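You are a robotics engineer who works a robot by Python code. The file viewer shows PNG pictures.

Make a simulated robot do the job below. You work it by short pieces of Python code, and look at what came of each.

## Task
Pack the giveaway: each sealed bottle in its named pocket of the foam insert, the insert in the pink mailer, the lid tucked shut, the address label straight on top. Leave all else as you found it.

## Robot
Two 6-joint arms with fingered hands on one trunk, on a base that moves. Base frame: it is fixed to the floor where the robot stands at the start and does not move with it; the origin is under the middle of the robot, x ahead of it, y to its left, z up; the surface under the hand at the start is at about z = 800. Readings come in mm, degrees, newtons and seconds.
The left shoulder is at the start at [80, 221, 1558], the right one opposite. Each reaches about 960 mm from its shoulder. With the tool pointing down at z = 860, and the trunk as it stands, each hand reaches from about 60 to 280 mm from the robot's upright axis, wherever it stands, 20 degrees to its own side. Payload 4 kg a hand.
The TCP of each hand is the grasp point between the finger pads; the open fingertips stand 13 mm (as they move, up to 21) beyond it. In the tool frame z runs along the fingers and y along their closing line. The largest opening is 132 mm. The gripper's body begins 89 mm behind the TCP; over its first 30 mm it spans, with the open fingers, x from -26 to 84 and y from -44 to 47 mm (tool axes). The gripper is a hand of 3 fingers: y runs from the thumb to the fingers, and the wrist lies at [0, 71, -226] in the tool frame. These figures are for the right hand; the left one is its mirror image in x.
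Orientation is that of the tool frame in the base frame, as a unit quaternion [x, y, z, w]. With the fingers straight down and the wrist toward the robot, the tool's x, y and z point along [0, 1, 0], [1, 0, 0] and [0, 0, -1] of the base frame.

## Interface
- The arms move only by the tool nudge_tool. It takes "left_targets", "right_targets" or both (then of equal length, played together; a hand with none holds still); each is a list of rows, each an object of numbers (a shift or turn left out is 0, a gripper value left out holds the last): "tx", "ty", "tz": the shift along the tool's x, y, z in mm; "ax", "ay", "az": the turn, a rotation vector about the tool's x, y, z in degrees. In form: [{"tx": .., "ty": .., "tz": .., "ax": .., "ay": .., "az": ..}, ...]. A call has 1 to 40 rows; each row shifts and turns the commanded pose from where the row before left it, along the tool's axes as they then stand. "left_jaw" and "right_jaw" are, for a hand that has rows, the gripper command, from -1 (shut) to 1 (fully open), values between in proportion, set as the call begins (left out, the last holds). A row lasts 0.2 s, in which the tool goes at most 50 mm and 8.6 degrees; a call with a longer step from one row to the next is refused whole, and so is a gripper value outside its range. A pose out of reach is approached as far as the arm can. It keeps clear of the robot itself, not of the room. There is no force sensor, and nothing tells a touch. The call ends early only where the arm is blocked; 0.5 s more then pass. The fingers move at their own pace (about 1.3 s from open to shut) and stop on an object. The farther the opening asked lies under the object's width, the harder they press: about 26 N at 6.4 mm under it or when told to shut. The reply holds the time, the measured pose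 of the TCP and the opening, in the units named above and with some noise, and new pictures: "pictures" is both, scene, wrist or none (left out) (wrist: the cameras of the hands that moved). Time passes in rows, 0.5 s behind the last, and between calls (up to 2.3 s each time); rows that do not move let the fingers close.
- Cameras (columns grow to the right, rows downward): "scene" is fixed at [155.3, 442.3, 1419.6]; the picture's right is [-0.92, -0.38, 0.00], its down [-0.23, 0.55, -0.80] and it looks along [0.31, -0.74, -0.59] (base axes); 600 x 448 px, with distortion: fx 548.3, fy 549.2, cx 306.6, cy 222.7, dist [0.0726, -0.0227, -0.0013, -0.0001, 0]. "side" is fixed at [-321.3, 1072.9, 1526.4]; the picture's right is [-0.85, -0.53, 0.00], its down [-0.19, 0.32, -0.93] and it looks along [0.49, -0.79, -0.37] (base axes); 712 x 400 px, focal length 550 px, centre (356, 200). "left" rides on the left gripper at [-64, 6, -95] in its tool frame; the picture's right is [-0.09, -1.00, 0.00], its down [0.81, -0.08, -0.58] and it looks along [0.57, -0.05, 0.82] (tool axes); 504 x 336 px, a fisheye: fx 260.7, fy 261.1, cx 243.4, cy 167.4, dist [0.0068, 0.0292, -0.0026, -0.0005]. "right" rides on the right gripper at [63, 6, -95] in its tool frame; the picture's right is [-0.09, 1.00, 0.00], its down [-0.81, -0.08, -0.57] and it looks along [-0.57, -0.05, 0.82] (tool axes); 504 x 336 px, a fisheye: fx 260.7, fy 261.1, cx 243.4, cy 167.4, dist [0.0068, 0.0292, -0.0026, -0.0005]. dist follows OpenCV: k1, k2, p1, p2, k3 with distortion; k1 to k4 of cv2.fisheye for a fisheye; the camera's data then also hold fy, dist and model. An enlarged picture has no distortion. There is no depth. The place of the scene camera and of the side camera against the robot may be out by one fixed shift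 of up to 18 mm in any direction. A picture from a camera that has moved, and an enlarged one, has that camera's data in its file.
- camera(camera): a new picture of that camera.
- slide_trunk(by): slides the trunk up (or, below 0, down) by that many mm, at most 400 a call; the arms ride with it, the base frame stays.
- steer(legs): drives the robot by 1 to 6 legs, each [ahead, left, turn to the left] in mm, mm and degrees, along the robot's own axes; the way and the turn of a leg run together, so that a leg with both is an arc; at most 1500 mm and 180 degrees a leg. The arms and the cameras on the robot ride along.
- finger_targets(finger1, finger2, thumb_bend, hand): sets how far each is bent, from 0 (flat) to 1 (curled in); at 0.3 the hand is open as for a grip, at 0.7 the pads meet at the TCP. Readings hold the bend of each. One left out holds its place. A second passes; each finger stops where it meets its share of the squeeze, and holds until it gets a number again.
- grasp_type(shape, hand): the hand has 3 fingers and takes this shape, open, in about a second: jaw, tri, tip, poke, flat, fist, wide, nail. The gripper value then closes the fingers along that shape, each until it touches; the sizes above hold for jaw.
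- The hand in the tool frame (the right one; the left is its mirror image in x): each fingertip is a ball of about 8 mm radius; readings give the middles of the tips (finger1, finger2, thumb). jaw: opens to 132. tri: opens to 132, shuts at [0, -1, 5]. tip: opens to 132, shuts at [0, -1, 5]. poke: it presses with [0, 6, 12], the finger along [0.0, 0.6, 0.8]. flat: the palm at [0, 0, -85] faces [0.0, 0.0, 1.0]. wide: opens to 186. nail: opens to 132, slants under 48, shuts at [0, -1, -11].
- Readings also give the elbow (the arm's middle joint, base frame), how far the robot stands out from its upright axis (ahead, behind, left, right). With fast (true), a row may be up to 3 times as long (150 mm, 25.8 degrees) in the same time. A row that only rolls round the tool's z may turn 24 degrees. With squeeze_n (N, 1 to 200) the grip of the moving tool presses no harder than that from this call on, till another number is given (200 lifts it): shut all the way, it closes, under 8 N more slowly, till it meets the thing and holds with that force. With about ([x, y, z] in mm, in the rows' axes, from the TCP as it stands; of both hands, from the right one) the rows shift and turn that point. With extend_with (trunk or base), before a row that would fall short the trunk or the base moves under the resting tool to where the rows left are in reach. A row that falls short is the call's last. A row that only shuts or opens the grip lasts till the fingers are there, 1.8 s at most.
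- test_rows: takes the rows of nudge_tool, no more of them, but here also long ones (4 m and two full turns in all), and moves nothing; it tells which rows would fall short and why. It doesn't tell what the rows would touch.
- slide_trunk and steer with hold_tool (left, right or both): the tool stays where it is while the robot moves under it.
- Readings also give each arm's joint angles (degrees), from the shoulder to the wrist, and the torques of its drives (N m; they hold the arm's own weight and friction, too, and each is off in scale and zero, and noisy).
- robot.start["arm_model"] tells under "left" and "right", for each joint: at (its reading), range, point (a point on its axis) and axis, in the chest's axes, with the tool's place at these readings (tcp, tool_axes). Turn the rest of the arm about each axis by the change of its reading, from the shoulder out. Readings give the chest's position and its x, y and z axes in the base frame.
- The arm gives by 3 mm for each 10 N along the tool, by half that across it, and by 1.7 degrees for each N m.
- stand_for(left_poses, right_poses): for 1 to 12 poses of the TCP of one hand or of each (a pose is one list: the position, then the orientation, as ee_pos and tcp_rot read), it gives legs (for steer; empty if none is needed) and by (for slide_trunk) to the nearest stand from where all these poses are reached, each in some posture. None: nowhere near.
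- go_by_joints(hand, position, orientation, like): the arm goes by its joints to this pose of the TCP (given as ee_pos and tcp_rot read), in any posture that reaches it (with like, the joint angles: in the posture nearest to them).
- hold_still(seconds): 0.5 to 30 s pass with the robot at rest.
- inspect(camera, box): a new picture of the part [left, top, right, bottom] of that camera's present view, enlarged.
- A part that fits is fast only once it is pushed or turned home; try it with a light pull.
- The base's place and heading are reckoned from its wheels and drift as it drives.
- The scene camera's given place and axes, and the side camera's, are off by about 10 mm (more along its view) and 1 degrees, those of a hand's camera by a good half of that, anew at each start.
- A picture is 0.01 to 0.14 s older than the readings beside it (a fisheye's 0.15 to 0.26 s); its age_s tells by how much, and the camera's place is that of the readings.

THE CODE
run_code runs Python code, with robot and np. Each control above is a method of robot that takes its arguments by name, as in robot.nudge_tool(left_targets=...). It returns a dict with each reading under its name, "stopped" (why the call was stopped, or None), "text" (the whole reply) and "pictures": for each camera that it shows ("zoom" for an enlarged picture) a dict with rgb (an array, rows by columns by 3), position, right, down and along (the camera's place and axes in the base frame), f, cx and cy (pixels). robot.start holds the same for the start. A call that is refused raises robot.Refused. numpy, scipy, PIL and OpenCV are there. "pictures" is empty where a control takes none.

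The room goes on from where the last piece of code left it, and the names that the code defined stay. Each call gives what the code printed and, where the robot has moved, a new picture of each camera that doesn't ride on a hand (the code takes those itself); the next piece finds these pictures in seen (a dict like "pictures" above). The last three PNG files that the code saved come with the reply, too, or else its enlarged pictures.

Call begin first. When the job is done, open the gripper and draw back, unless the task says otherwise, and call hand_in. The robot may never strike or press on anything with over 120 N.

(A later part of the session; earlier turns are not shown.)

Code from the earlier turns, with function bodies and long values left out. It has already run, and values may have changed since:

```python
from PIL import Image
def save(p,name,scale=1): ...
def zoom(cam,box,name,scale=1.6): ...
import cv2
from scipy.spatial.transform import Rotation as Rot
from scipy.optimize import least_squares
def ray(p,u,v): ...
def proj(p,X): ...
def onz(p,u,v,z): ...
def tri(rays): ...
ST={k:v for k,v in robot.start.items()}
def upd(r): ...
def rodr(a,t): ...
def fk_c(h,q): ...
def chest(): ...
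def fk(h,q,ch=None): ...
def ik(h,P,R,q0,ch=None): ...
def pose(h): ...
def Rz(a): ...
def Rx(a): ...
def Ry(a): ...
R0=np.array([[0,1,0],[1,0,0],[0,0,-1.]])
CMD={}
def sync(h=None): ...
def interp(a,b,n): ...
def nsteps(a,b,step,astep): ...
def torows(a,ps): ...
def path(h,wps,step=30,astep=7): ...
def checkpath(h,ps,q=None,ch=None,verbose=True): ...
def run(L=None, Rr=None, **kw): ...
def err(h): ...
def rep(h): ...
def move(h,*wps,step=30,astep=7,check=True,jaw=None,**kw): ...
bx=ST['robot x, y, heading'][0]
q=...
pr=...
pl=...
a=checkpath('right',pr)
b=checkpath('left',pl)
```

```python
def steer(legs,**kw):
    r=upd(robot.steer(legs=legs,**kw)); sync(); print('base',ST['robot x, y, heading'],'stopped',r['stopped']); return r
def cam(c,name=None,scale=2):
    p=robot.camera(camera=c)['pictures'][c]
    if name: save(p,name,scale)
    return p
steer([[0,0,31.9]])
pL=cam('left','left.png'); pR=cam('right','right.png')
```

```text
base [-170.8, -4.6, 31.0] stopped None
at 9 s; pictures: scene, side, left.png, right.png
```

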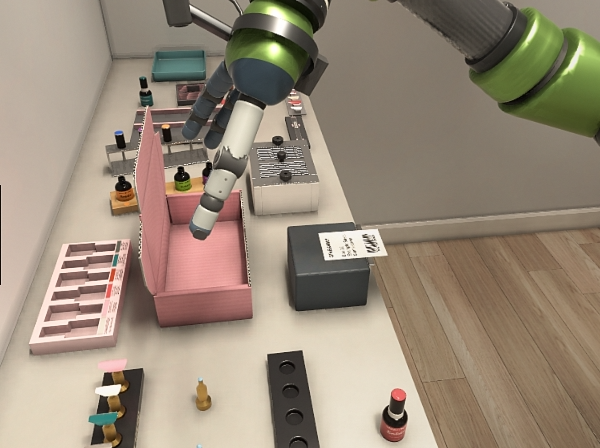

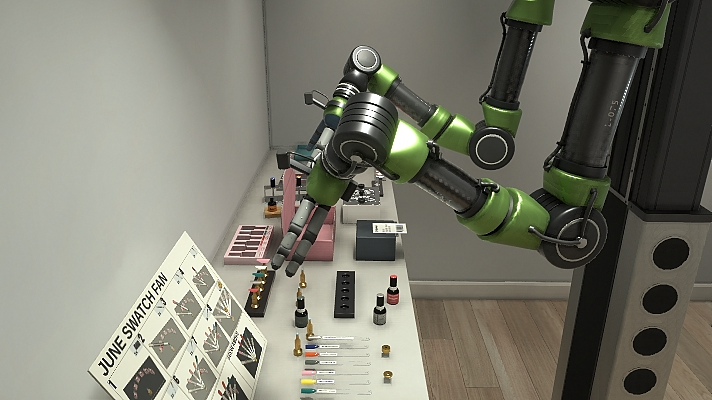

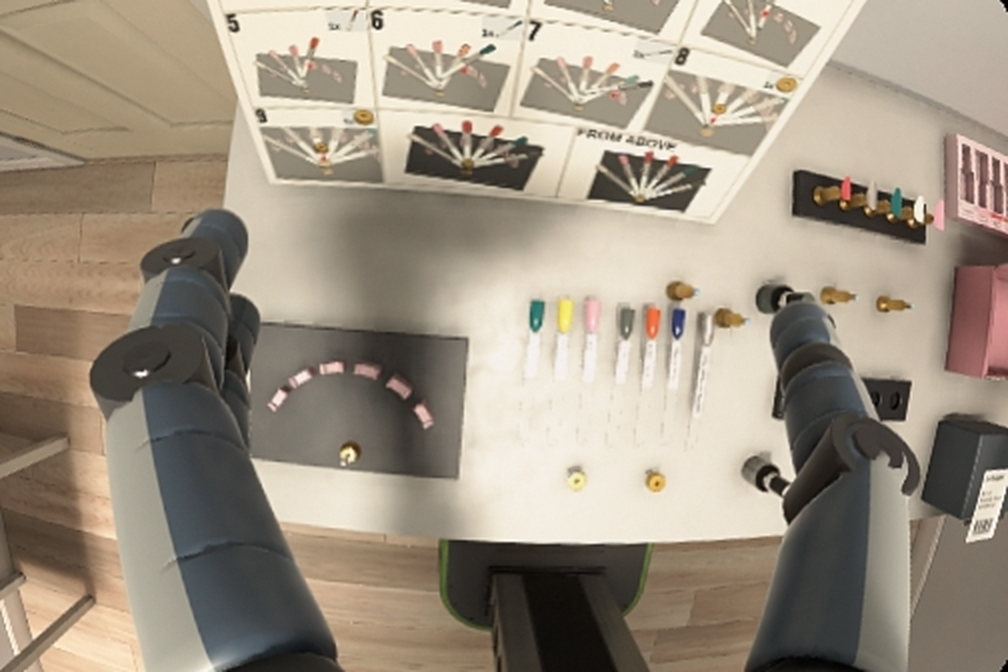

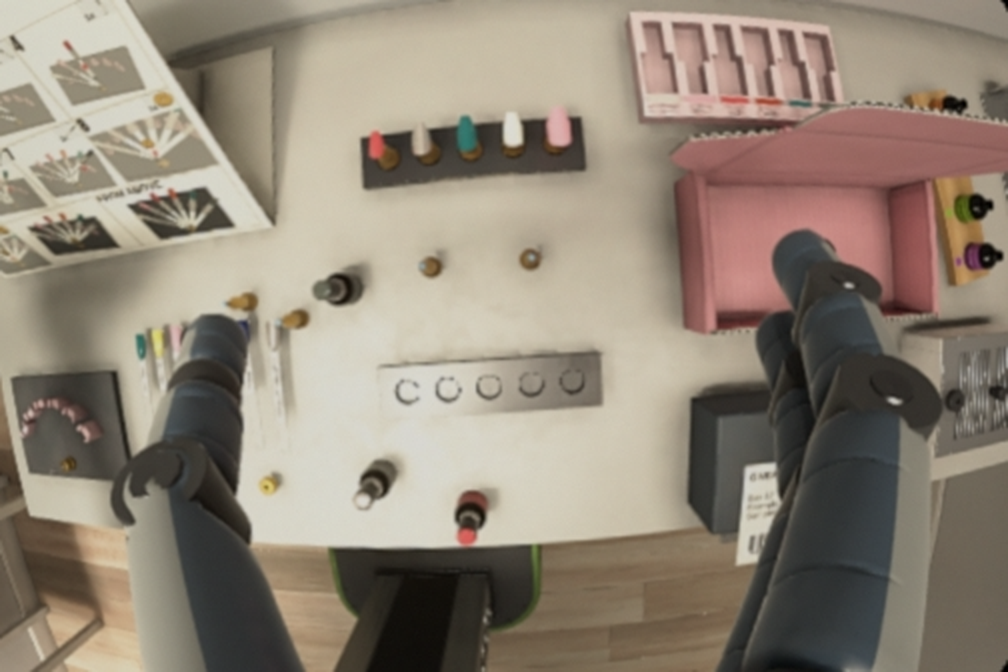

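```python
steer([[60,-400,0.7]])
pL=cam('left','left.png'); pR=cam('right','right.png')
print(ST['chest position'],ST['chest axes'])
```

```text
base [86.2, -303.1, 32.1] stopped None
[85.1, -302.4, 1558.9] [[0.849, 0.5284, -0.0013], [-0.5284, 0.849, -0.002], [0.0001, 0.0024, 1.0]]
at 12 s; pictures: scene, side, left.png, right.png
```

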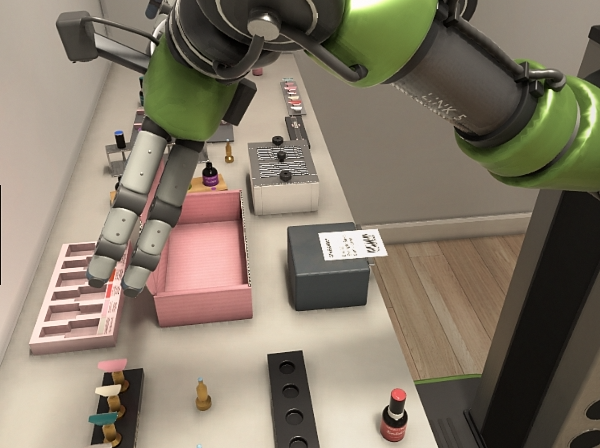

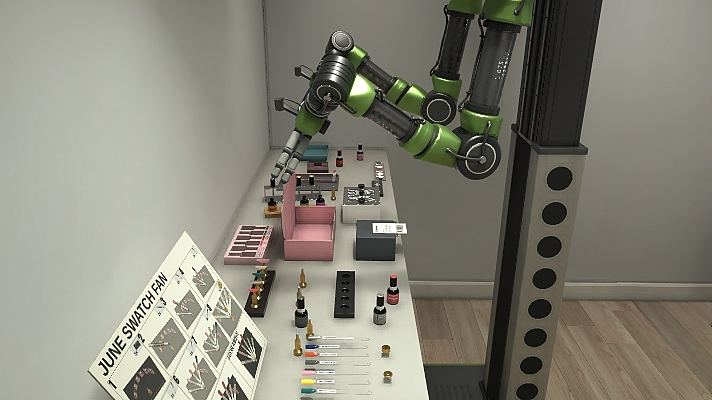

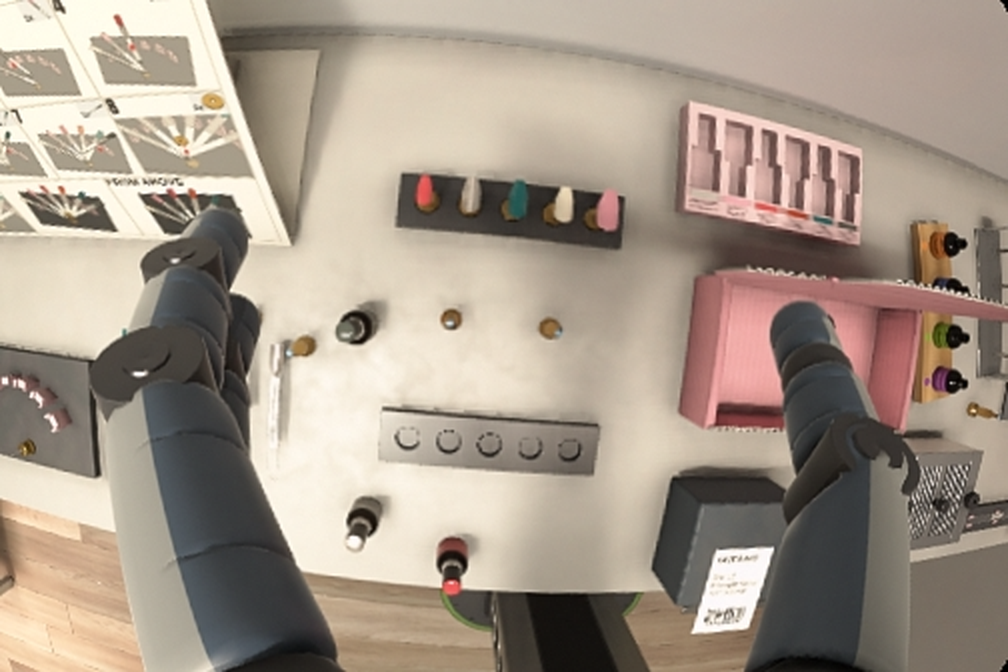

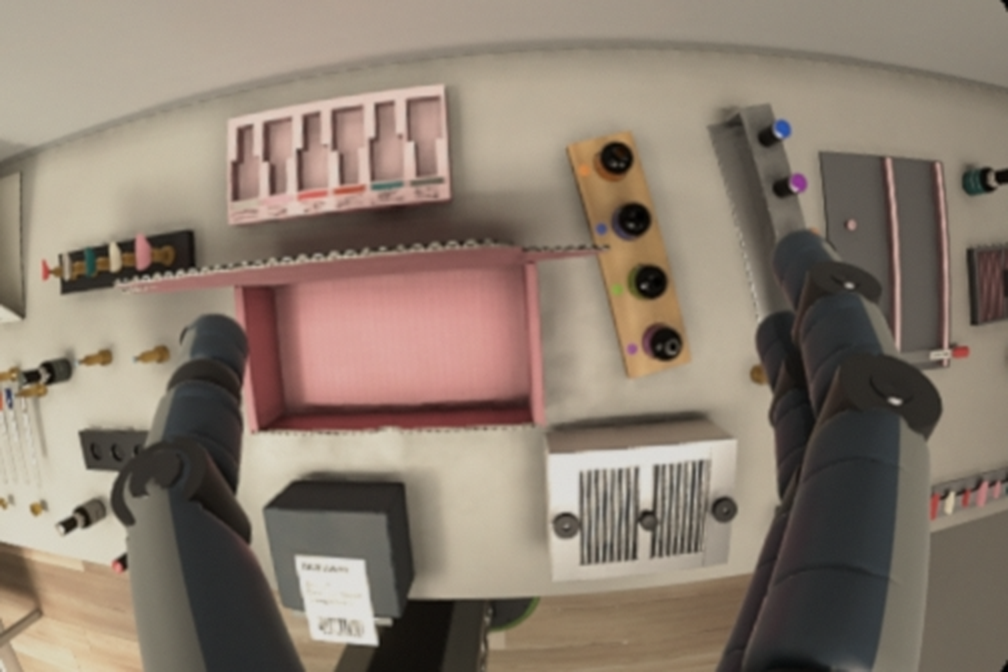

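```python
z1=zoom('right',[105,35,235,120],'z1.png',2)
z2=zoom('right',[105,110,285,230],'z2.png',2)
z3=zoom('left',[330,40,445,130],'z3.png',2)
for z in (z1,z2,z3): print(z['rgb'].shape,{k:v for k,v in z.items() if k!='rgb'})
```

```text
(504, 504, 3) {'position': array([ 663.3, -206.7, 1264.3]), 'right': array([ 0.5, -0.9, -0. ]), 'down': array([-0.9, -0.5,  0.1]), 'along': array([-0.1, -0. , -1. ]), 'f': 827.2, 'cx': 530.8, 'cy': 581.4, 'age_s': 0.214}
(504, 504, 3) {'position': array([ 663.3, -206.7, 1264.3]), 'right': array([ 0.5, -0.9, -0. ]), 'down': array([-0.9, -0.5,  0.1]), 'along': array([-0.1, -0. , -1. ]), 'f': 662.9, 'cx': 394.9, 'cy': 244.1, 'age_s': 0.214}
(504, 504, 3) {'position': array([ 425.4,  176.7, 1265.3]), 'right': array([ 0.6, -0.8,  0. ]), 'down': array([-0.8, -0.6,  0.1]), 'along': array([-0.1, -0.1, -1. ]), 'f': 713.7, 'cx': -247.9, 'cy': 542.4, 'age_s': 0.229}
at 12 s; pictures: z1.png, z2.png, z3.png
```

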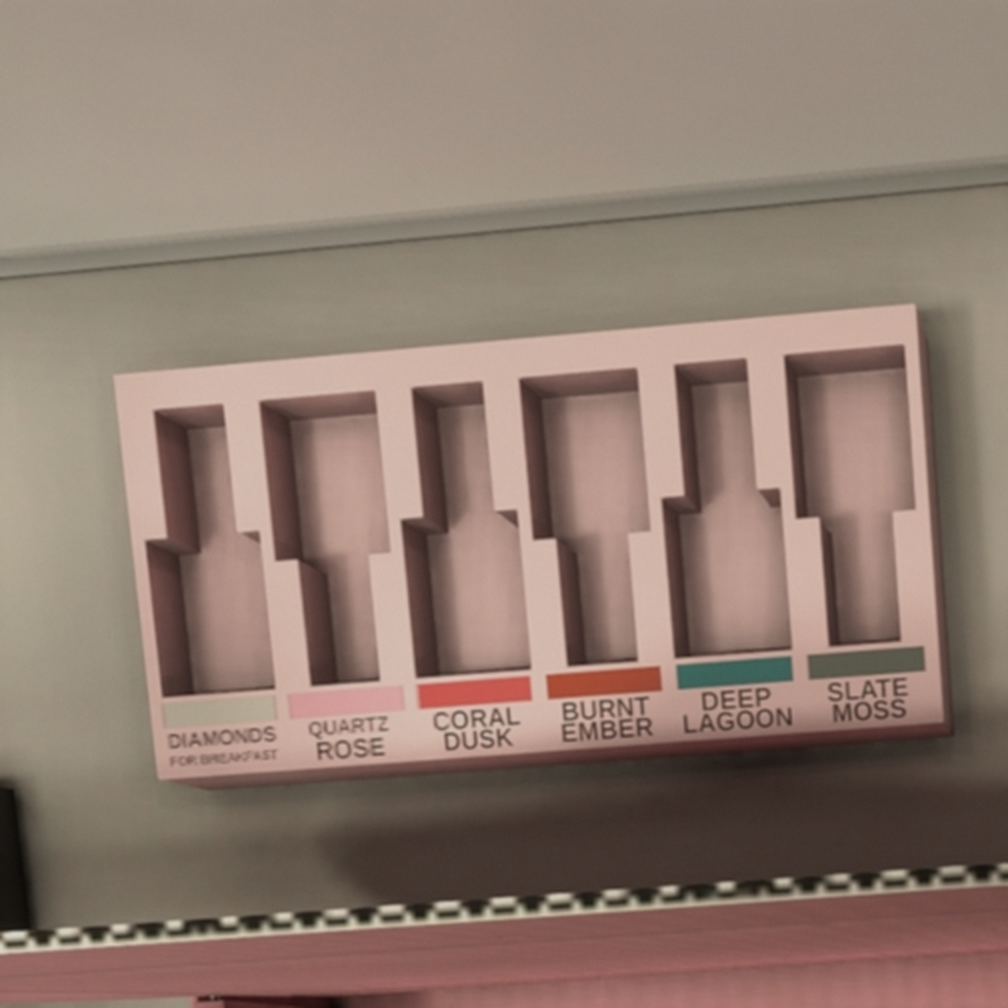

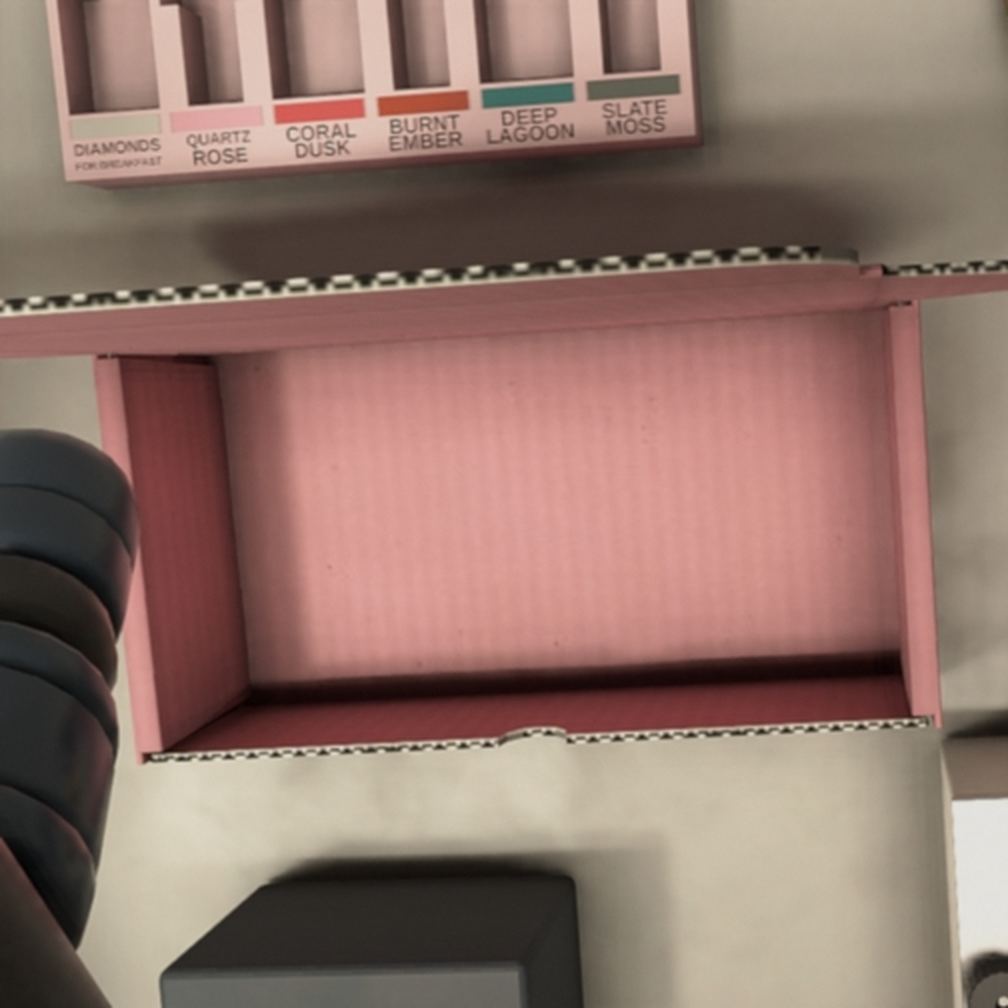

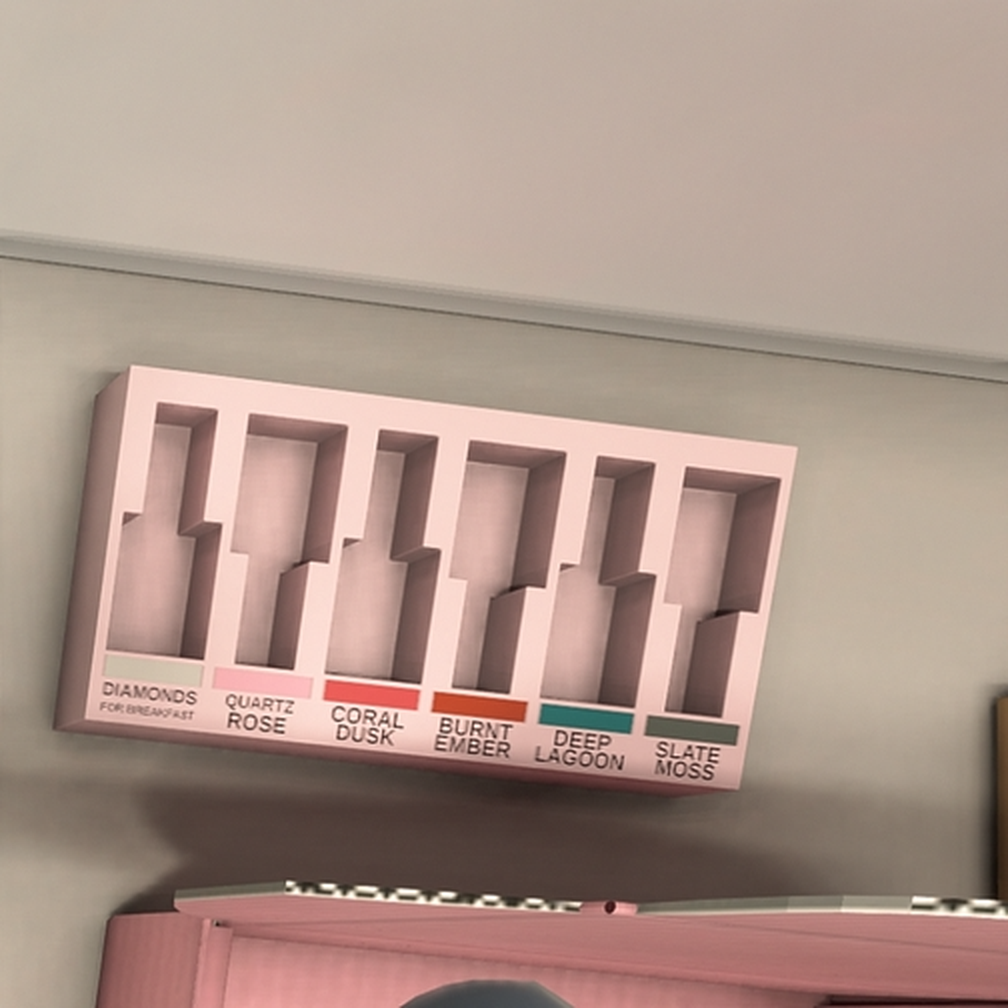

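```python
PHI=31.7; TM=Rz(PHI)
def pose(h):
    return TM.T@np.array(ST[h+'_ee_pos'],float),TM.T@Rot.from_quat(ST[h+'_tcp_rot']).as_matrix()
def chest():
    C=np.array(ST['chest axes'],float).T; C=Rot.from_matrix(C).as_matrix()
    return TM.T@np.array(ST['chest position'],float),TM.T@C
def base():
    x,y,t=ST['robot x, y, heading']; p=TM.T@np.array([x,y,0]); return np.array([p[0],p[1],t-PHI])
def toT(p,c=None):
    q=dict(p)
    for k in ['position','right','down','along']: q[k]=TM.T@np.array(p[k],float)
    q['cam']=c
    return q
sync(); print(base(),pose('left'),pose('right'))
z1,z2,z3=toT(z1),toT(z2),toT(z3)
for n,a,b in [('foam BL',(114,375),(132,366)),('foam BR',(915,304),(797,447)),('foam FR',(945,722),(738,788)),('foam FL',(159,779),(86,731)),('p1 FL',(164,694),(106,650)),('p1 FR',(274,687),(205,659)),('p1 cap BL',(154,411),(157,403)),('p1 cap BR',(224,404),(217,410)),('p1 floor',(189,428),(191,428))]:
    print(n,tri([ray(z1,a[0]/2,a[1]/2),ray(z3,b[0]/2,b[1]/2)]))
```

```text
[ -85.9 -303.2    0.4] (array([ 446.5,  -79.7, 1150.7]), array([[-0.9, -0. ,  0.5],
       [-0. ,  1. ,  0. ],
       [-0.5, -0. , -0.9]])) (array([ 448.9, -519.1, 1150.9]), array([[ 0.9,  0. ,  0.5],
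       [ 0. , -1. , -0. ],
       [ 0.5,  0. , -0.9]]))
foam BL (array([ 645.6, -268.2,  820.2]), [2.9, 2.9])
foam BR (array([ 643.7, -482.1,  820.2]), [2.6, 2.6])
foam FR (array([ 537.9, -481.2,  820.4]), [3.0, 3.0])
foam FL (array([ 538.1, -267.9,  820.6]), [0.9, 0.9])
p1 FL (array([ 561.9, -271.4,  819.7]), [2.3, 2.3])
p1 FR (array([ 561.4, -302.3,  821. ]), [2.8, 2.8])
p1 cap BL (array([ 635.8, -277.6,  819.7]), [3.0, 3.0])
p1 cap BR (array([ 635.9, -296.6,  819.5]), [2.9, 2.9])
p1 floor (array([ 629.1, -288. ,  822.3]), [2.5, 2.5])
at 12 s; pictures: none, as the robot has not moved
```

```python
def Rt(h,yaw=0,tilt=0,roll=0):
    return Rz(yaw)@Ry(-tilt)@Rx(roll)@Rz(-90 if h=='right' else 90)@R0
CAL={c:np.zeros(6) for c in ['left','right','scene','side']}
def applycal(p,x):
    q=dict(p); C=np.array([p['right'],p['down'],p['along']]).T
    C=Rot.from_matrix(C).as_matrix()
    q['position']=p['position']+C@x[:3]; C2=C@Rot.from_rotvec(np.radians(x[3:6])).as_matrix()
    q['right'],q['down'],q['along']=C2.T; q['raw']=p
    return q
def cam(c,name=None,scale=2):
    p=applycal(toT(robot.camera(camera=c)['pictures'][c],c),CAL[c])
    if name: save(p,name,scale)
    return p
def zoom(c,box,name=None,scale=2):
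    p=applycal(toT(robot.inspect(camera=c,box=[int(round(b)) for b in box])['pictures']['zoom'],c),CAL[c])
    if name: save(p,name,scale)
    return p
def zoomat(c,pts,name=None,margin=6,scale=2,minw=30):
    p=cam(c); uv=np.array([proj(p,X) for X in pts]); H,W=p['rgb'].shape[:2]
    lo=uv.min(0)-margin; hi=uv.max(0)+margin; m=(lo+hi)/2; w=np.maximum(hi-lo,minw)
    lo=np.maximum(m-w/2,0); hi=np.minimum(m+w/2,[W,H])
    return zoom(c,[lo[0],lo[1],hi[0],hi[1]],name,scale)
FOAM=[(645,-268,820),(645,-482,820),(538,-482,820),(538,-268,820)]
views={'right':[((520,-400,1090),0,28,0),((500,-480,1090),35,35,0),((500,-340,1090),-25,35,0),((470,-400,1100),0,55,0),((560,-400,1090),0,15,0),((520,-440,1100),10,30,20),((520,-380,1100),0,30,-18)],
'left':[((520,-340,1090),0,28,0),((500,-260,1090),-35,35,0),((500,-380,1090),15,35,0),((470,-340,1100),0,55,0),((560,-340,1090),0,15,0),((520,-300,1100),-10,30,-20),((520,-360,1100),0,30,18)]}
for h in views:
    q=ST[h+'_joint angles']
    for P,y,t,ro in views[h]:
        q,e=ik(h,np.array(P,float),Rt(h,y,t,ro),q); print(h,q,round(e,1))
```

```text
right [ -6.8   9.1   0.  103.   37.1 -81.4  91.4] 0.0
right [  11.6   12.4    0.    96.    54.6 -110.7   50.2] 0.0
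right [-25.3   4.8   0.  105.9   4.8 -59.8 127.1] 0.0
right [ -9.8 -12.    0.  115.7  41.3 -52.8  68.9] 0.0
right [ -5.6  22.7   0.   86.8  38.4 -90.1  97.2] 0.0
right [  9.4  14.3   0.   91.3  66.  -99.5  69.4] 0.0
right [-19.2  11.1   0.  103.   11.9 -79.4 105. ] 0.0
left [-24.   14.7   0.   95.5  27.8 -71.5 103.9] 0.0
left [ -6.2  11.7   0.   97.1  51.4 -97.8  60.7] 0.0
left [-35.8  12.4   0.   96.2   4.6 -57.8 126.9] 0.0
left [-32.5  -4.1   0.  108.2  17.9 -42.4  94.8] 0.0
left [-20.3  27.8   0.   78.8  32.9 -79.9 106.6] 0.0
left [ -7.7  14.3   0.   91.6  61.4 -85.2  76.6] 0.0
left [-34.4  20.5   0.   89.8   2.9 -73.9 118.4] 0.0
at 12 s; pictures: none, as the robot has not moved
```

```python
VW={'left':[],'right':[]}
PARK={'right':(np.array([430,-620,1150.]),Rt('right',0,30)),'left':(np.array([430,-60,1150.]),Rt('left',0,30))}
for h in ['right','left']:
    for P,y,t,ro in views[h]:
        move(h,(P,Rt(h,y,t,ro)),step=40,astep=8)
        upd(robot.hold_still(seconds=0.5))
        VW[h].append((cam(h),zoomat(h,FOAM,margin=10)))
    move(h,PARK[h],step=40,astep=8)
def sheet(ps,name,cols=4,w=378):
    ims=[Image.fromarray(p['rgb']).resize((w,int(w*p['rgb'].shape[0]/p['rgb'].shape[1]))) for p in ps]
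    hh=max(i.height for i in ims); S=Image.new('RGB',(w*cols,hh*((len(ims)+cols-1)//cols)))
    for i,im in enumerate(ims): S.paste(im,((i%cols)*w,(i//cols)*hh))
    S.save(name)
sheet([v[1] for v in VW['right']],'a.png'); sheet([v[1] for v in VW['left']],'b.png'); sheet([v[0] for v in VW['right']],'c.png',3,504)
```

```text
right pos [ 521.  -402.9 1089.5] err [ 1.  -2.9 -0.5] [-0. -0.  0.] w 131.9 q [-6.7, 8.5, 0.0, 104.2, 37.1, -81.9, 91.4]
right pos [ 501.1 -484.8 1090. ] err [ 1.1 -4.8  0. ] [ 0.5 -0.3  0.4] w 131.9 q [11.9, 12.0, 0.0, 97.0, 55.2, -111.1, 50.0]
right pos [ 502.3 -339.8 1088.6] err [ 2.3  0.2 -1.4] [ 0.1 -0.2  0.1] w 131.9 q [-25.6, 4.4, 0.0, 106.6, 4.4, -59.8, 127.4]
right pos [ 471.1 -403.1 1098.3] err [ 1.1 -3.1 -1.7] [ 0.1 -0.   0.1] w 131.9 q [-9.7, -12.5, 0.0, 116.4, 41.5, -53.1, 68.6]
right pos [ 559.4 -403.2 1088.5] err [-0.6 -3.2 -1.5] [ 0.3 -0.2  0.3] w 131.9 q [-5.5, 21.9, 0.0, 88.4, 38.6, -90.6, 97.3]
right pos [ 520.6 -443.9 1098. ] err [ 0.6 -3.9 -2. ] [ 0.3 -0.3 -0. ] w 131.9 q [9.5, 13.6, 0.0, 92.6, 66.1, -99.5, 69.4]
right pos [ 521.5 -379.3 1100.3] err [1.5 0.7 0.3] [0.4 0.  0.1] w 131.9 q [-19.4, 10.7, 0.0, 104.1, 11.9, -79.8, 105.2]
right pos [ 429.8 -623.1 1149.2] err [-0.2 -3.1 -0.8] [-0.  -0.1  0.1] w 131.9 q [27.7, 3.1, 0.0, 120.8, 52.5, -109.4, 76.3]
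left pos [ 522.4 -341.6 1087.8] err [ 2.4 -1.6 -2.2] [ 0.1 -0.2  0.2] w 131.8 q [-23.9, 14.0, 0.0, 96.4, 27.8, -71.3, 103.8]
left pos [ 501.1 -260.3 1089.9] err [ 1.1 -0.3 -0.1] [ 0.1 -0.3  0.1] w 131.8 q [-5.8, 11.0, 0.0, 98.5, 51.4, -98.0, 60.6]
left pos [ 502.8 -381.9 1089.4] err [ 2.8 -1.9 -0.6] [0.2 0.  0.5] w 131.8 q [-35.8, 12.2, 0.0, 97.0, 4.3, -58.3, 127.2]
left pos [ 471.9 -341.  1099.6] err [ 1.9 -1.  -0.4] [ 0.2 -0.1  0.1] w 131.8 q [-32.4, -4.6, 0.0, 109.0, 17.8, -42.5, 94.8]
left pos [ 562.  -339.4 1088.7] err [ 2.   0.6 -1.3] [ 0.4 -0.2 -0. ] w 131.8 q [-20.2, 27.0, 0.0, 80.7, 32.6, -80.7, 106.7]
left pos [ 522.7 -301.6 1099.3] err [ 2.7 -1.6 -0.7] [0.  0.  0.3] w 131.8 q [-7.5, 13.6, 0.0, 92.7, 61.6, -85.2, 76.8]
left pos [ 520.8 -361.9 1099. ] err [ 0.8 -1.9 -1. ] [ 0.  -0.4 -0.1] w 131.8 q [-34.4, 19.6, 0.0, 91.3, 2.8, -74.1, 118.4]
left pos [ 429.7  -62.1 1149.1] err [-0.3 -2.1 -0.9] [ 0.5 -0.1  0. ] w 131.8 q [15.6, -0.7, 0.0, 125.4, 47.4, -102.5, 83.2]
at 48 s; pictures: scene, side, a.png, b.png, c.png
```

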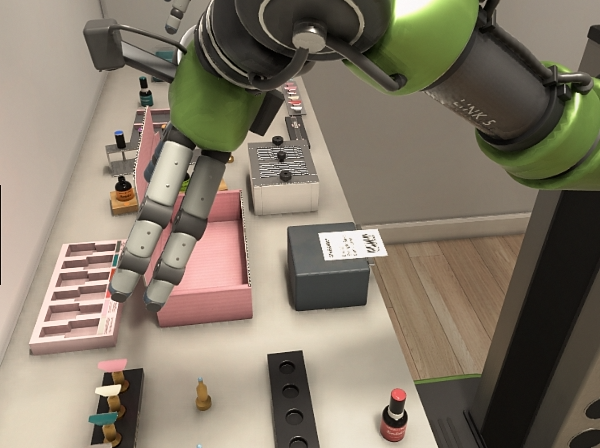

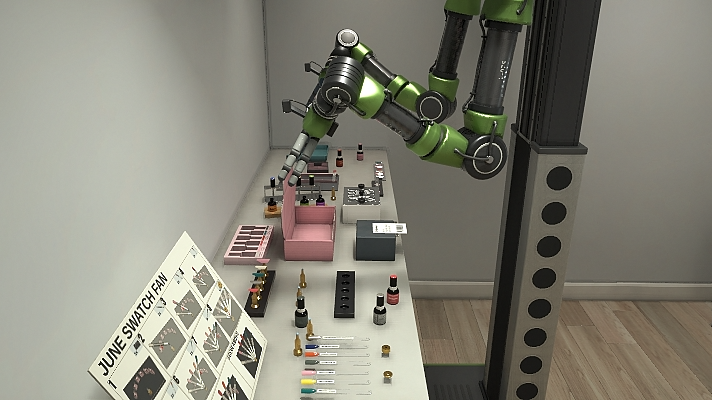

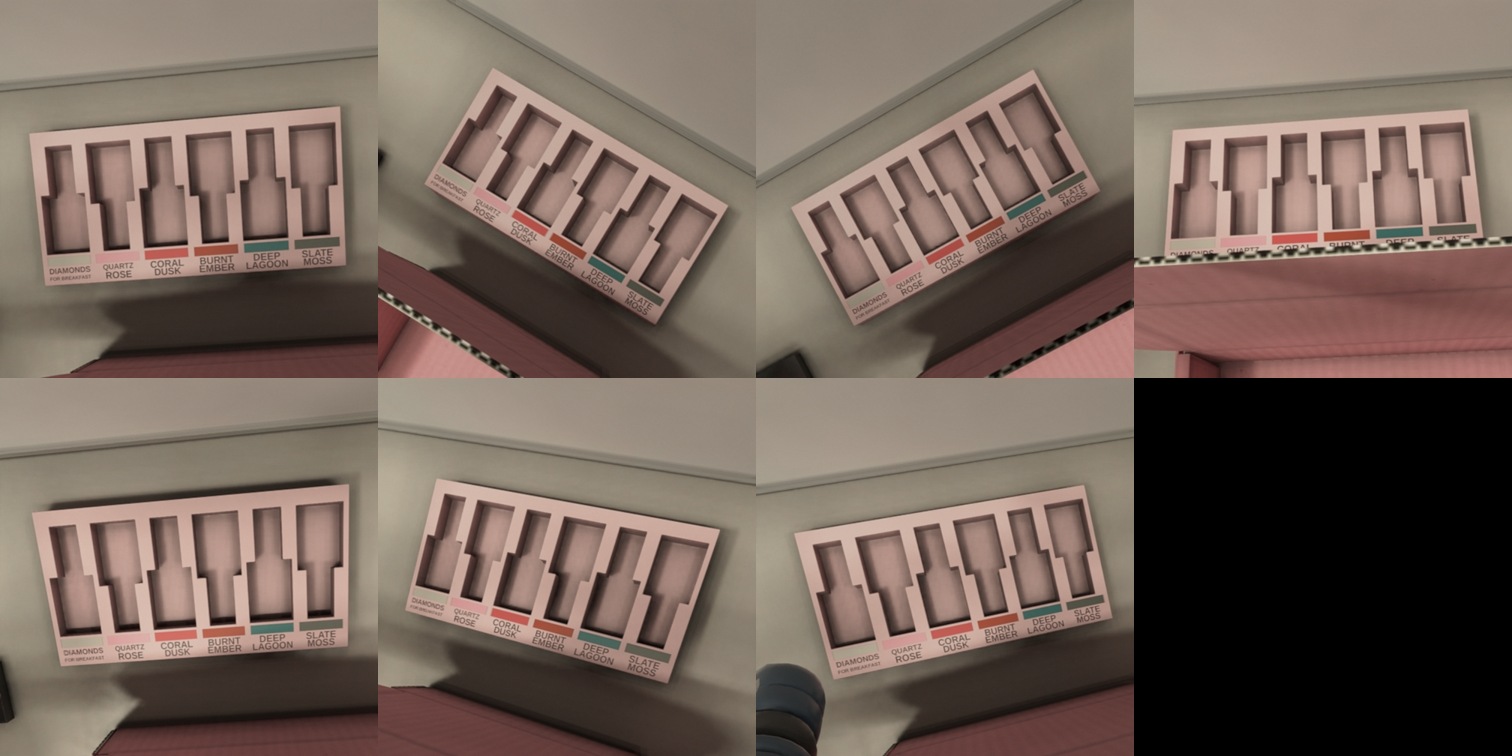

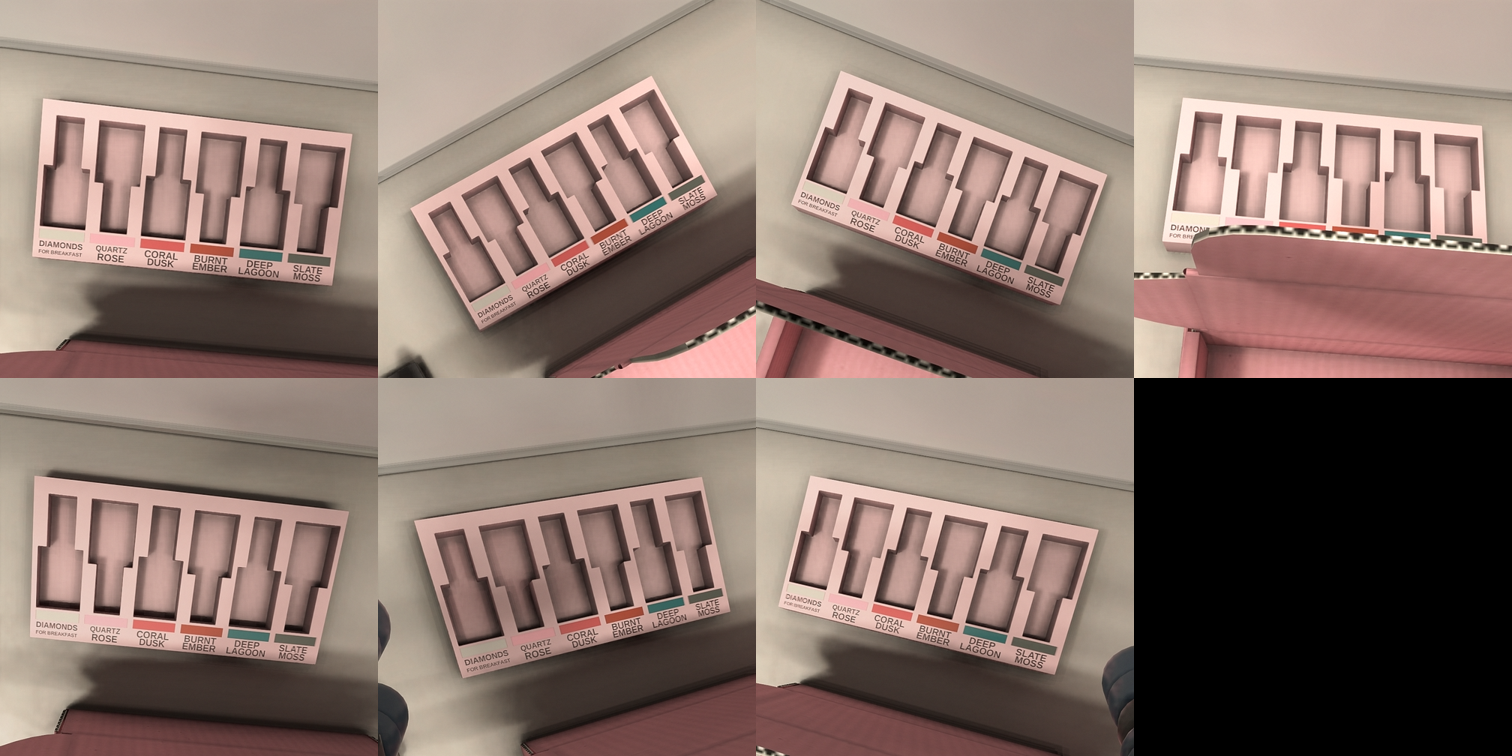

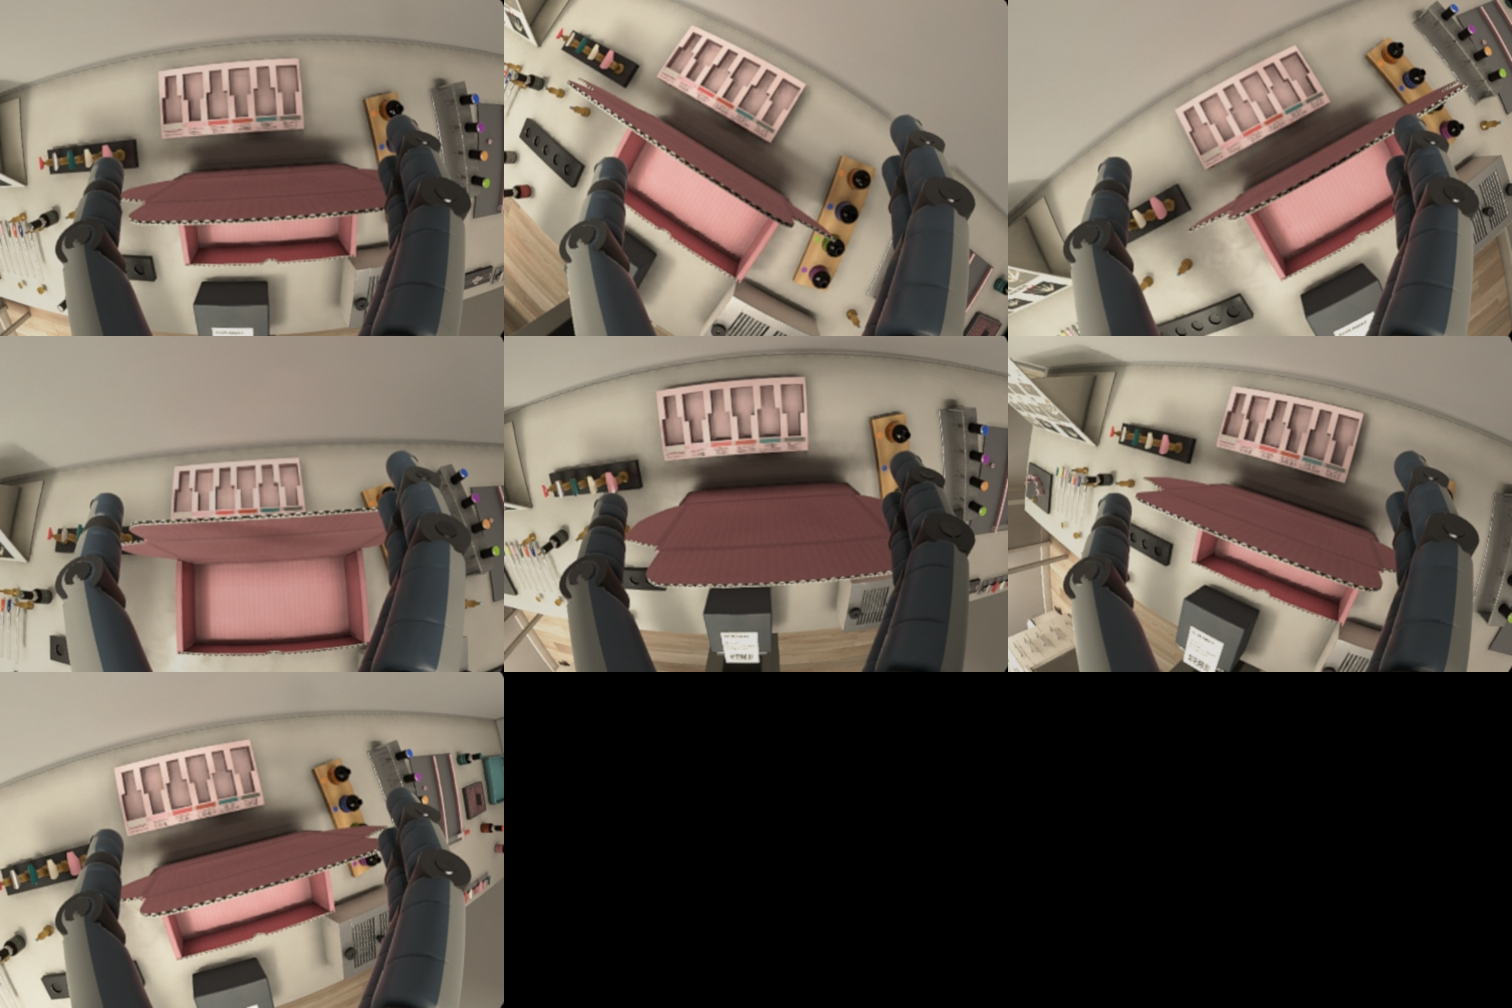

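```python
def projN(p,X):
    X=np.array(X,float)-p['position']; c=np.stack([X@p['right'],X@p['down'],X@p['along']],-1)
    f=p['f']; fy=p.get('fy',f)
    if p.get('model')=='fisheye':
        r=np.hypot(c[...,0],c[...,1]); t=np.arctan2(r,c[...,2]); k=p['dist']
        td=t*(1+k[0]*t**2+k[1]*t**4+k[2]*t**6+k[3]*t**8)/np.maximum(r,1e-9)
        x,y=c[...,0]*td,c[...,1]*td
    else:
        x,y=c[...,0]/c[...,2],c[...,1]/c[...,2]
        if p.get('dist') is not None:
            k1,k2,p1,p2,k3=p['dist']; r2=x*x+y*y; s=1+k1*r2+k2*r2*r2+k3*r2**3
            x,y=x*s+2*p1*x*y+p2*(r2+2*x*x), y*s+p1*(r2+2*y*y)+2*p2*x*y
    return np.stack([p['cx']+f*x,p['cy']+fy*y],-1)
def ortho(p,d0,d1,s0,s1,z,k=4,name=None,grid=0):
    # picture: up=+d, left=+s
    dd=d1-np.arange(int((d1-d0)*k))/k; ss=s1-np.arange(int((s1-s0)*k))/k
    D,S=np.meshgrid(dd,ss,indexing='ij'); uv=projN(p,np.stack([D,S,np.full_like(D,z)],-1)).astype(np.float32)
    im=cv2.remap(p['rgb'],uv[...,0],uv[...,1],cv2.INTER_CUBIC)
    if grid:
        im=im.copy()
        for d in np.arange(np.ceil(d0/grid)*grid,d1,grid):
            y=int(round((d1-d)*k)); cv2.line(im,(0,y),(10,y),(0,0,255),1); cv2.putText(im,str(int(d)),(12,y+4),0,0.4,(0,0,255),1)
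            for s in np.arange(np.ceil(s0/grid)*grid,s1,grid):
                x=int(round((s1-s)*k)); cv2.circle(im,(x,y),1,(0,255,255),-1)
        for s in np.arange(np.ceil(s0/grid)*grid,s1,grid):
            x=int(round((s1-s)*k)); cv2.line(im,(x,0),(x,10),(0,0,255),1); cv2.putText(im,str(int(s)),(x-14,22),0,0.35,(0,0,255),1)
    if name: Image.fromarray(im).save(name)
    return im
ortho(VW['left'][4][1],520,660,-500,-250,820,5,'a.png');ortho(VW['right'][4][1],520,660,-500,-250,820,5,'b.png');
```

```text
at 48 s; pictures: a.png, b.png
```

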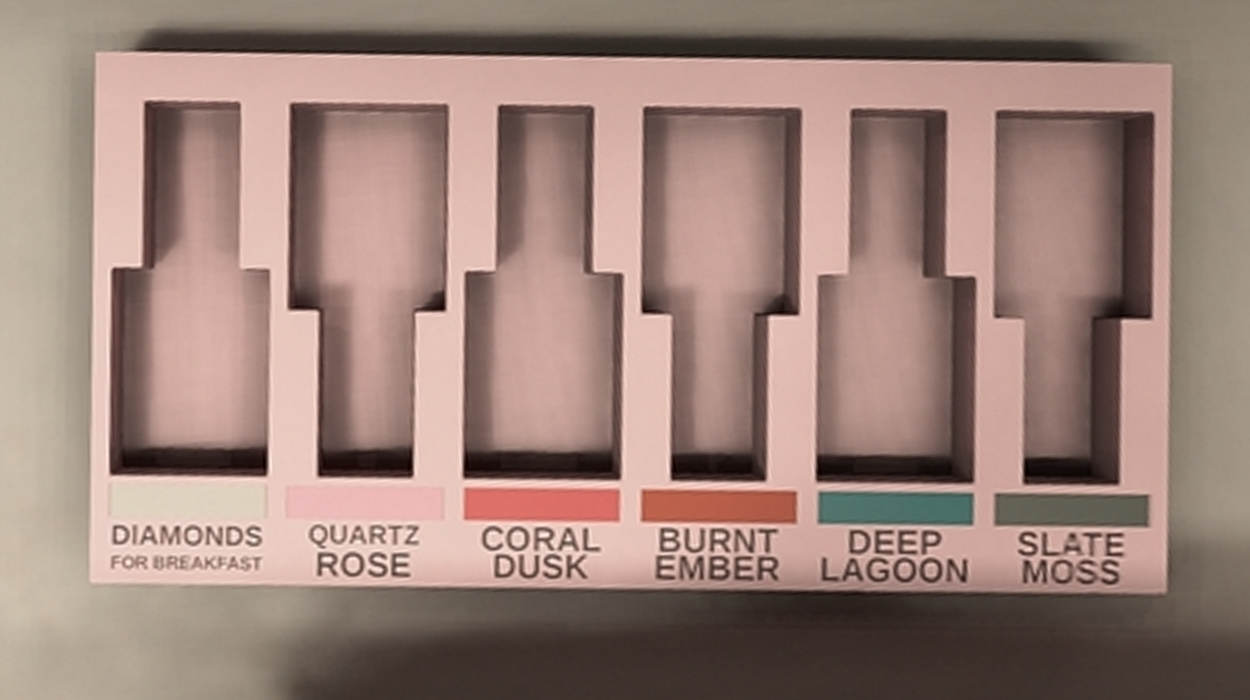

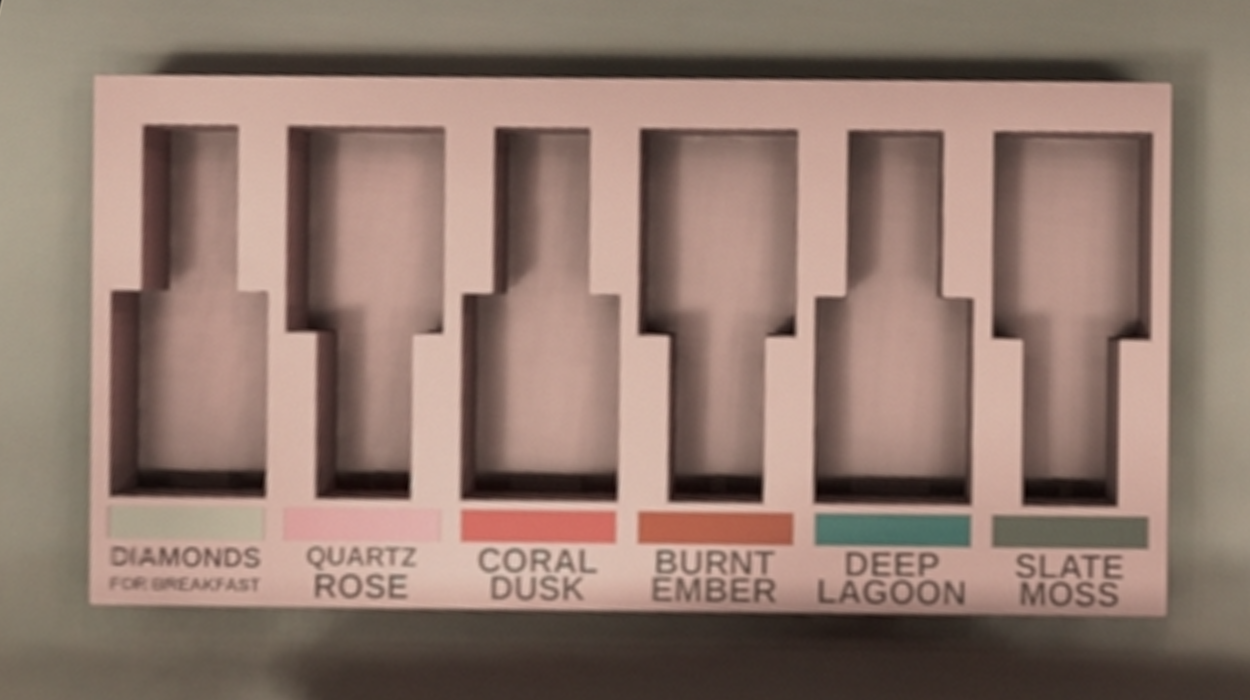

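```python
from scipy.ndimage import map_coordinates, gaussian_filter
FM0=np.array([215.2,105.8,35.3,31.3,19.0,43.1,-31.0,41.0])
def foam_edges(m,pockets=range(6),sp=4):
    L,W,pit,bw,cw,ub,uf,bl=m; E=[]
    def seg(a,b,n,N):
        a=np.array(a);b=np.array(b)
        for t in np.linspace(0.15,0.85,N) if N<8 else np.linspace(0.04,0.96,N): E.append((*(a+(b-a)*t),*n))
    seg((W/2,L/2),(W/2,-L/2),(1,0),30); seg((-W/2,L/2),(-W/2,-L/2),(-1,0),30)
    seg((W/2,L/2),(-W/2,L/2),(0,1),16); seg((W/2,-L/2),(-W/2,-L/2),(0,-1),16)
    for i in pockets:
        v=(2.5-i)*pit
        if i%2==0: b0,b1,c1,sg=uf,uf+bl,ub,1
        else: b0,b1,c1,sg=ub,ub-bl,uf,-1
        for k in (1,-1):
            seg((b0,v+k*bw/2),(b1,v+k*bw/2),(0,-k),5); seg((b1,v+k*cw/2),(c1,v+k*cw/2),(0,-k),4)
        seg((b0,v-bw/2),(b0,v+bw/2),(sg,0),4); seg((c1,v-cw/2),(c1,v+cw/2),(-sg,0),3)
    return np.array(E)
def fpts(E,fp):
    R=Rz(fp[3]); P=np.c_[E[:,:2],np.zeros(len(E))]@R.T+fp[:3]; N=np.c_[E[:,2:],np.zeros(len(E))]@R.T
    return P,N
def gray(p): return gaussian_filter(p['rgb'][...,0].astype(float),0.6)
def samp(p,g,X):
    uv=projN(p,X); return map_coordinates(g,[uv[...,1],uv[...,0]],order=1,cval=np.nan)
def raysN(p,uv):
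    if p.get('model')=='fisheye' or p.get('dist') is not None:
        return np.array([ray(p,*x)[1] for x in uv])
    d=((uv[:,0]-p['cx'])/p['f'])[:,None]*p['right']+((uv[:,1]-p['cy'])/p['f'])[:,None]*p['down']+p['along']
    return d
def onzN(p,uv,z):
    d=raysN(p,uv); return p['position']+d*((z-p['position'][2])/d[:,2])[:,None]
def foam_meas(p,fp,m,pockets=range(6),rng=10):
    g=gray(p); E=foam_edges(m,pockets); fp=np.array(fp,float); best=(-1e9,)
    for yaw in np.arange(-1.5,1.6,0.75):
        P,N=fpts(E,fp+[0,0,0,yaw])
        sh=np.array([(a,b,0) for a in np.arange(-rng,rng+.1,1) for b in np.arange(-rng,rng+.1,1)])
        X=P[None]+sh[:,None]
        sc=np.nan_to_num(np.clip(samp(p,g,X-N*1.0)-samp(p,g,X+N*1.0),-20,40)).sum(1)
        i=sc.argmax()
        if sc[i]>best[0]: best=(sc[i],fp+[*sh[i],yaw])
    f=best[1]; P,N=fpts(E,f); ts=np.arange(-1.6,1.61,0.1)
    X=P[:,None]+N[:,None]*ts[None,:,None]
    gr=np.nan_to_num(samp(p,g,X-N[:,None]*0.35)-samp(p,g,X+N[:,None]*0.35))
    i=gr.argmax(1); ok=(i>0)&(i<len(ts)-1)&(gr.max(1)>8)
    uv=projN(p,X[np.arange(len(P)),i])
    return f,ok,uv
FP=np.array([592,-376,820,-0.5])
MS=[]
for h in VW:
    for fe,z in VW[h]:
        f,ok,uv=foam_meas(z,FP,FM0); print(h,f,ok.sum(),len(ok)); MS.append((h,z['raw'],ok,uv))
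def resid(x):
    fp=x[:4]; m=x[4:12]; cal={'left':x[12:18],'right':x[18:24]}; E=foam_edges(m); P,N=fpts(E,fp); out=[]
    for j,(h,p,ok,uv) in enumerate(MS):
        nz=x[24+6*j:30+6*j]
        q=applycal(p,cal[h]+nz); X=onzN(q,uv[ok],fp[2]); out.append(((X-P[ok])*N[ok]).sum(1)/0.5)
    nz=x[24:].reshape(-1,6)
    pri=np.r_[(nz/[.6,.6,.6,.12,.12,.12]).ravel(),x[12:24]/np.tile([4,4,4,.7,.7,.7],2)]
    r=np.concatenate(out); r=np.sign(r)*np.sqrt(2*(np.sqrt(1+r*r)-1))
    return np.r_[r,pri]
x0=np.r_[FP,FM0,np.zeros(12+6*len(MS))]
s=least_squares(resid,x0,max_nfev=20)
np.set_printoptions(precision=2)
sd=np.sqrt(np.diag(np.linalg.inv(s.jac.T@s.jac)))
print('foam',s.x[:4],sd[:4]);print(s.x[4:12]);print('L',s.x[12:18],sd[12:18]);print('R',s.x[18:24],sd[18:24]);print(s.x[24:].reshape(-1,6)); print(np.std(s.fun))
```

```text
left [ 594.  -377.   820.    -0.5] 242 242
left [ 589.  -376.   820.    -0.5] 242 242
left [ 598.  -376.   820.    -0.5] 242 242
left [ 598.  -377.   820.    -0.5] 213 242
left [ 595.  -376.   820.    -0.5] 242 242
left [ 592.  -376.   820.    -0.5] 239 242
left [ 596.  -375.   820.    -0.5] 242 242
right [ 590.  -375.   820.    -0.5] 242 242
right [ 595.  -377.   820.    -0.5] 242 242
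right [ 590.  -374.   820.    -0.5] 242 242
right [ 591.  -376.   820.    -0.5] 210 242
right [ 591.  -376.   820.    -0.5] 242 242
right [ 591.  -376.   820.    -0.5] 242 242
right [ 589.  -374.   820.    -0.5] 242 242
foam [ 593.36 -369.05  819.58   -0.54] [0.67 0.65 1.45 0.19]
[  217.15   107.1     35.56    31.94    19.41    43.64   -31.63 11126.14]
L [-10.05   1.14  -1.58  -0.06   0.32   0.02] [0.85 0.91 1.58 0.11 0.08 0.2 ]
R [-1.96 -2.63 -2.86 -0.16 -0.55 -0.25] [0.83 0.9  1.58 0.11 0.08 0.2 ]
[[-0.16 -0.52  0.01  0.14 -0.03  0.02]
 [-0.06 -0.24 -0.12  0.1  -0.02 -0.02]
 [-0.19  0.37 -0.29 -0.07 -0.   -0.05]
 [-0.15  0.45  0.43 -0.19 -0.05 -0.05]
 [ 0.14  0.31 -0.23 -0.05  0.01  0.04]
 [ 0.13 -0.53  0.34  0.1   0.05  0.03]
 [ 0.06  0.18 -0.18 -0.03  0.04  0.03]
 [ 0.36  0.11 -1.14  0.08  0.06  0.09]
 [-0.38  0.02  0.19 -0.02 -0.06 -0.07]
 [ 0.12  0.41  0.65 -0.15  0.04  0.03]
 [-0.33  0.06 -0.08 -0.05 -0.08  0.04]
 [-0.3   0.21  0.19 -0.06 -0.08  0.04]
 [ 0.24 -0.6   0.11  0.12  0.03 -0.09]
 [ 0.25 -0.27  0.03  0.08  0.07 -0.05]]
0.22771823285027035
at 48 s; pictures: none, as the robot has not moved
```

```python
X1=s.x.copy(); CAL['left']=X1[12:18].copy(); CAL['right']=X1[18:24].copy()
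def tips(h):
    p,R=pose(h); return np.array(ST[h+'_fingertips'])@R.T+p
def sphere_outline(p,C,r,n=40):
    v=C-p['position']; D=np.linalg.norm(v); v/=D; a=np.cross(v,[0.3,0.2,1]); a/=np.linalg.norm(a); b=np.cross(v,a)
    t=np.linspace(0,2*np.pi,n); return C+r*(np.outer(np.cos(t),a)+np.outer(np.sin(t),b))
def draw(p,polys,name=None,scale=2,cols=None):
    im=np.array(Image.fromarray(p['rgb']).resize((p['rgb'].shape[1]*scale,p['rgb'].shape[0]*scale),Image.LANCZOS))
    for i,P in enumerate(polys):
        uv=(projN(p,np.array(P,float))+0.5)*scale-0.5; c=cols[i] if cols else (0,255,0)
        if len(uv)==1: cv2.circle(im,tuple(int(x) for x in uv[0]),3,c,-1)
        else: cv2.polylines(im,[np.round(uv*8).astype(np.int32)],False,c,1,cv2.LINE_AA,3)
    if name: Image.fromarray(im).save(name)
    return im
run([CMD['left']],[CMD['right']],left_jaw=-0.5,right_jaw=-0.5); upd(robot.hold_still(seconds=1))
for h in ['left','right']:
    T=tips(h); z=zoomat(h,T,margin=25); print(ST[h+'_fingertips'],ST[h+'_grip_width'],ST[h+'_bend'])
    a=draw(z,[sphere_outline(z,c,8) for c in T]); b=draw(z['raw'],[sphere_outline(z['raw'],c,8) for c in T],cols=[(255,0,0)]*3)
    m=(b[...,0]>200)&(b[...,1]<60); a[m]=b[m]; Image.fromarray(a).save(h+'.png')
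```

```text
[[-11.9, 24.6, 4.5], [11.8, 23.6, 4.7], [-0.2, -26.9, 3.9]] 33.2 [0.6, 0.6, 0.6]
[[11.7, 24.3, 5.2], [-11.7, 24.1, 5.4], [-0.4, -24.9, 3.5]] 31.1 [0.6, 0.6, 0.61]
at 52 s; pictures: scene, side, left.png, right.png
```

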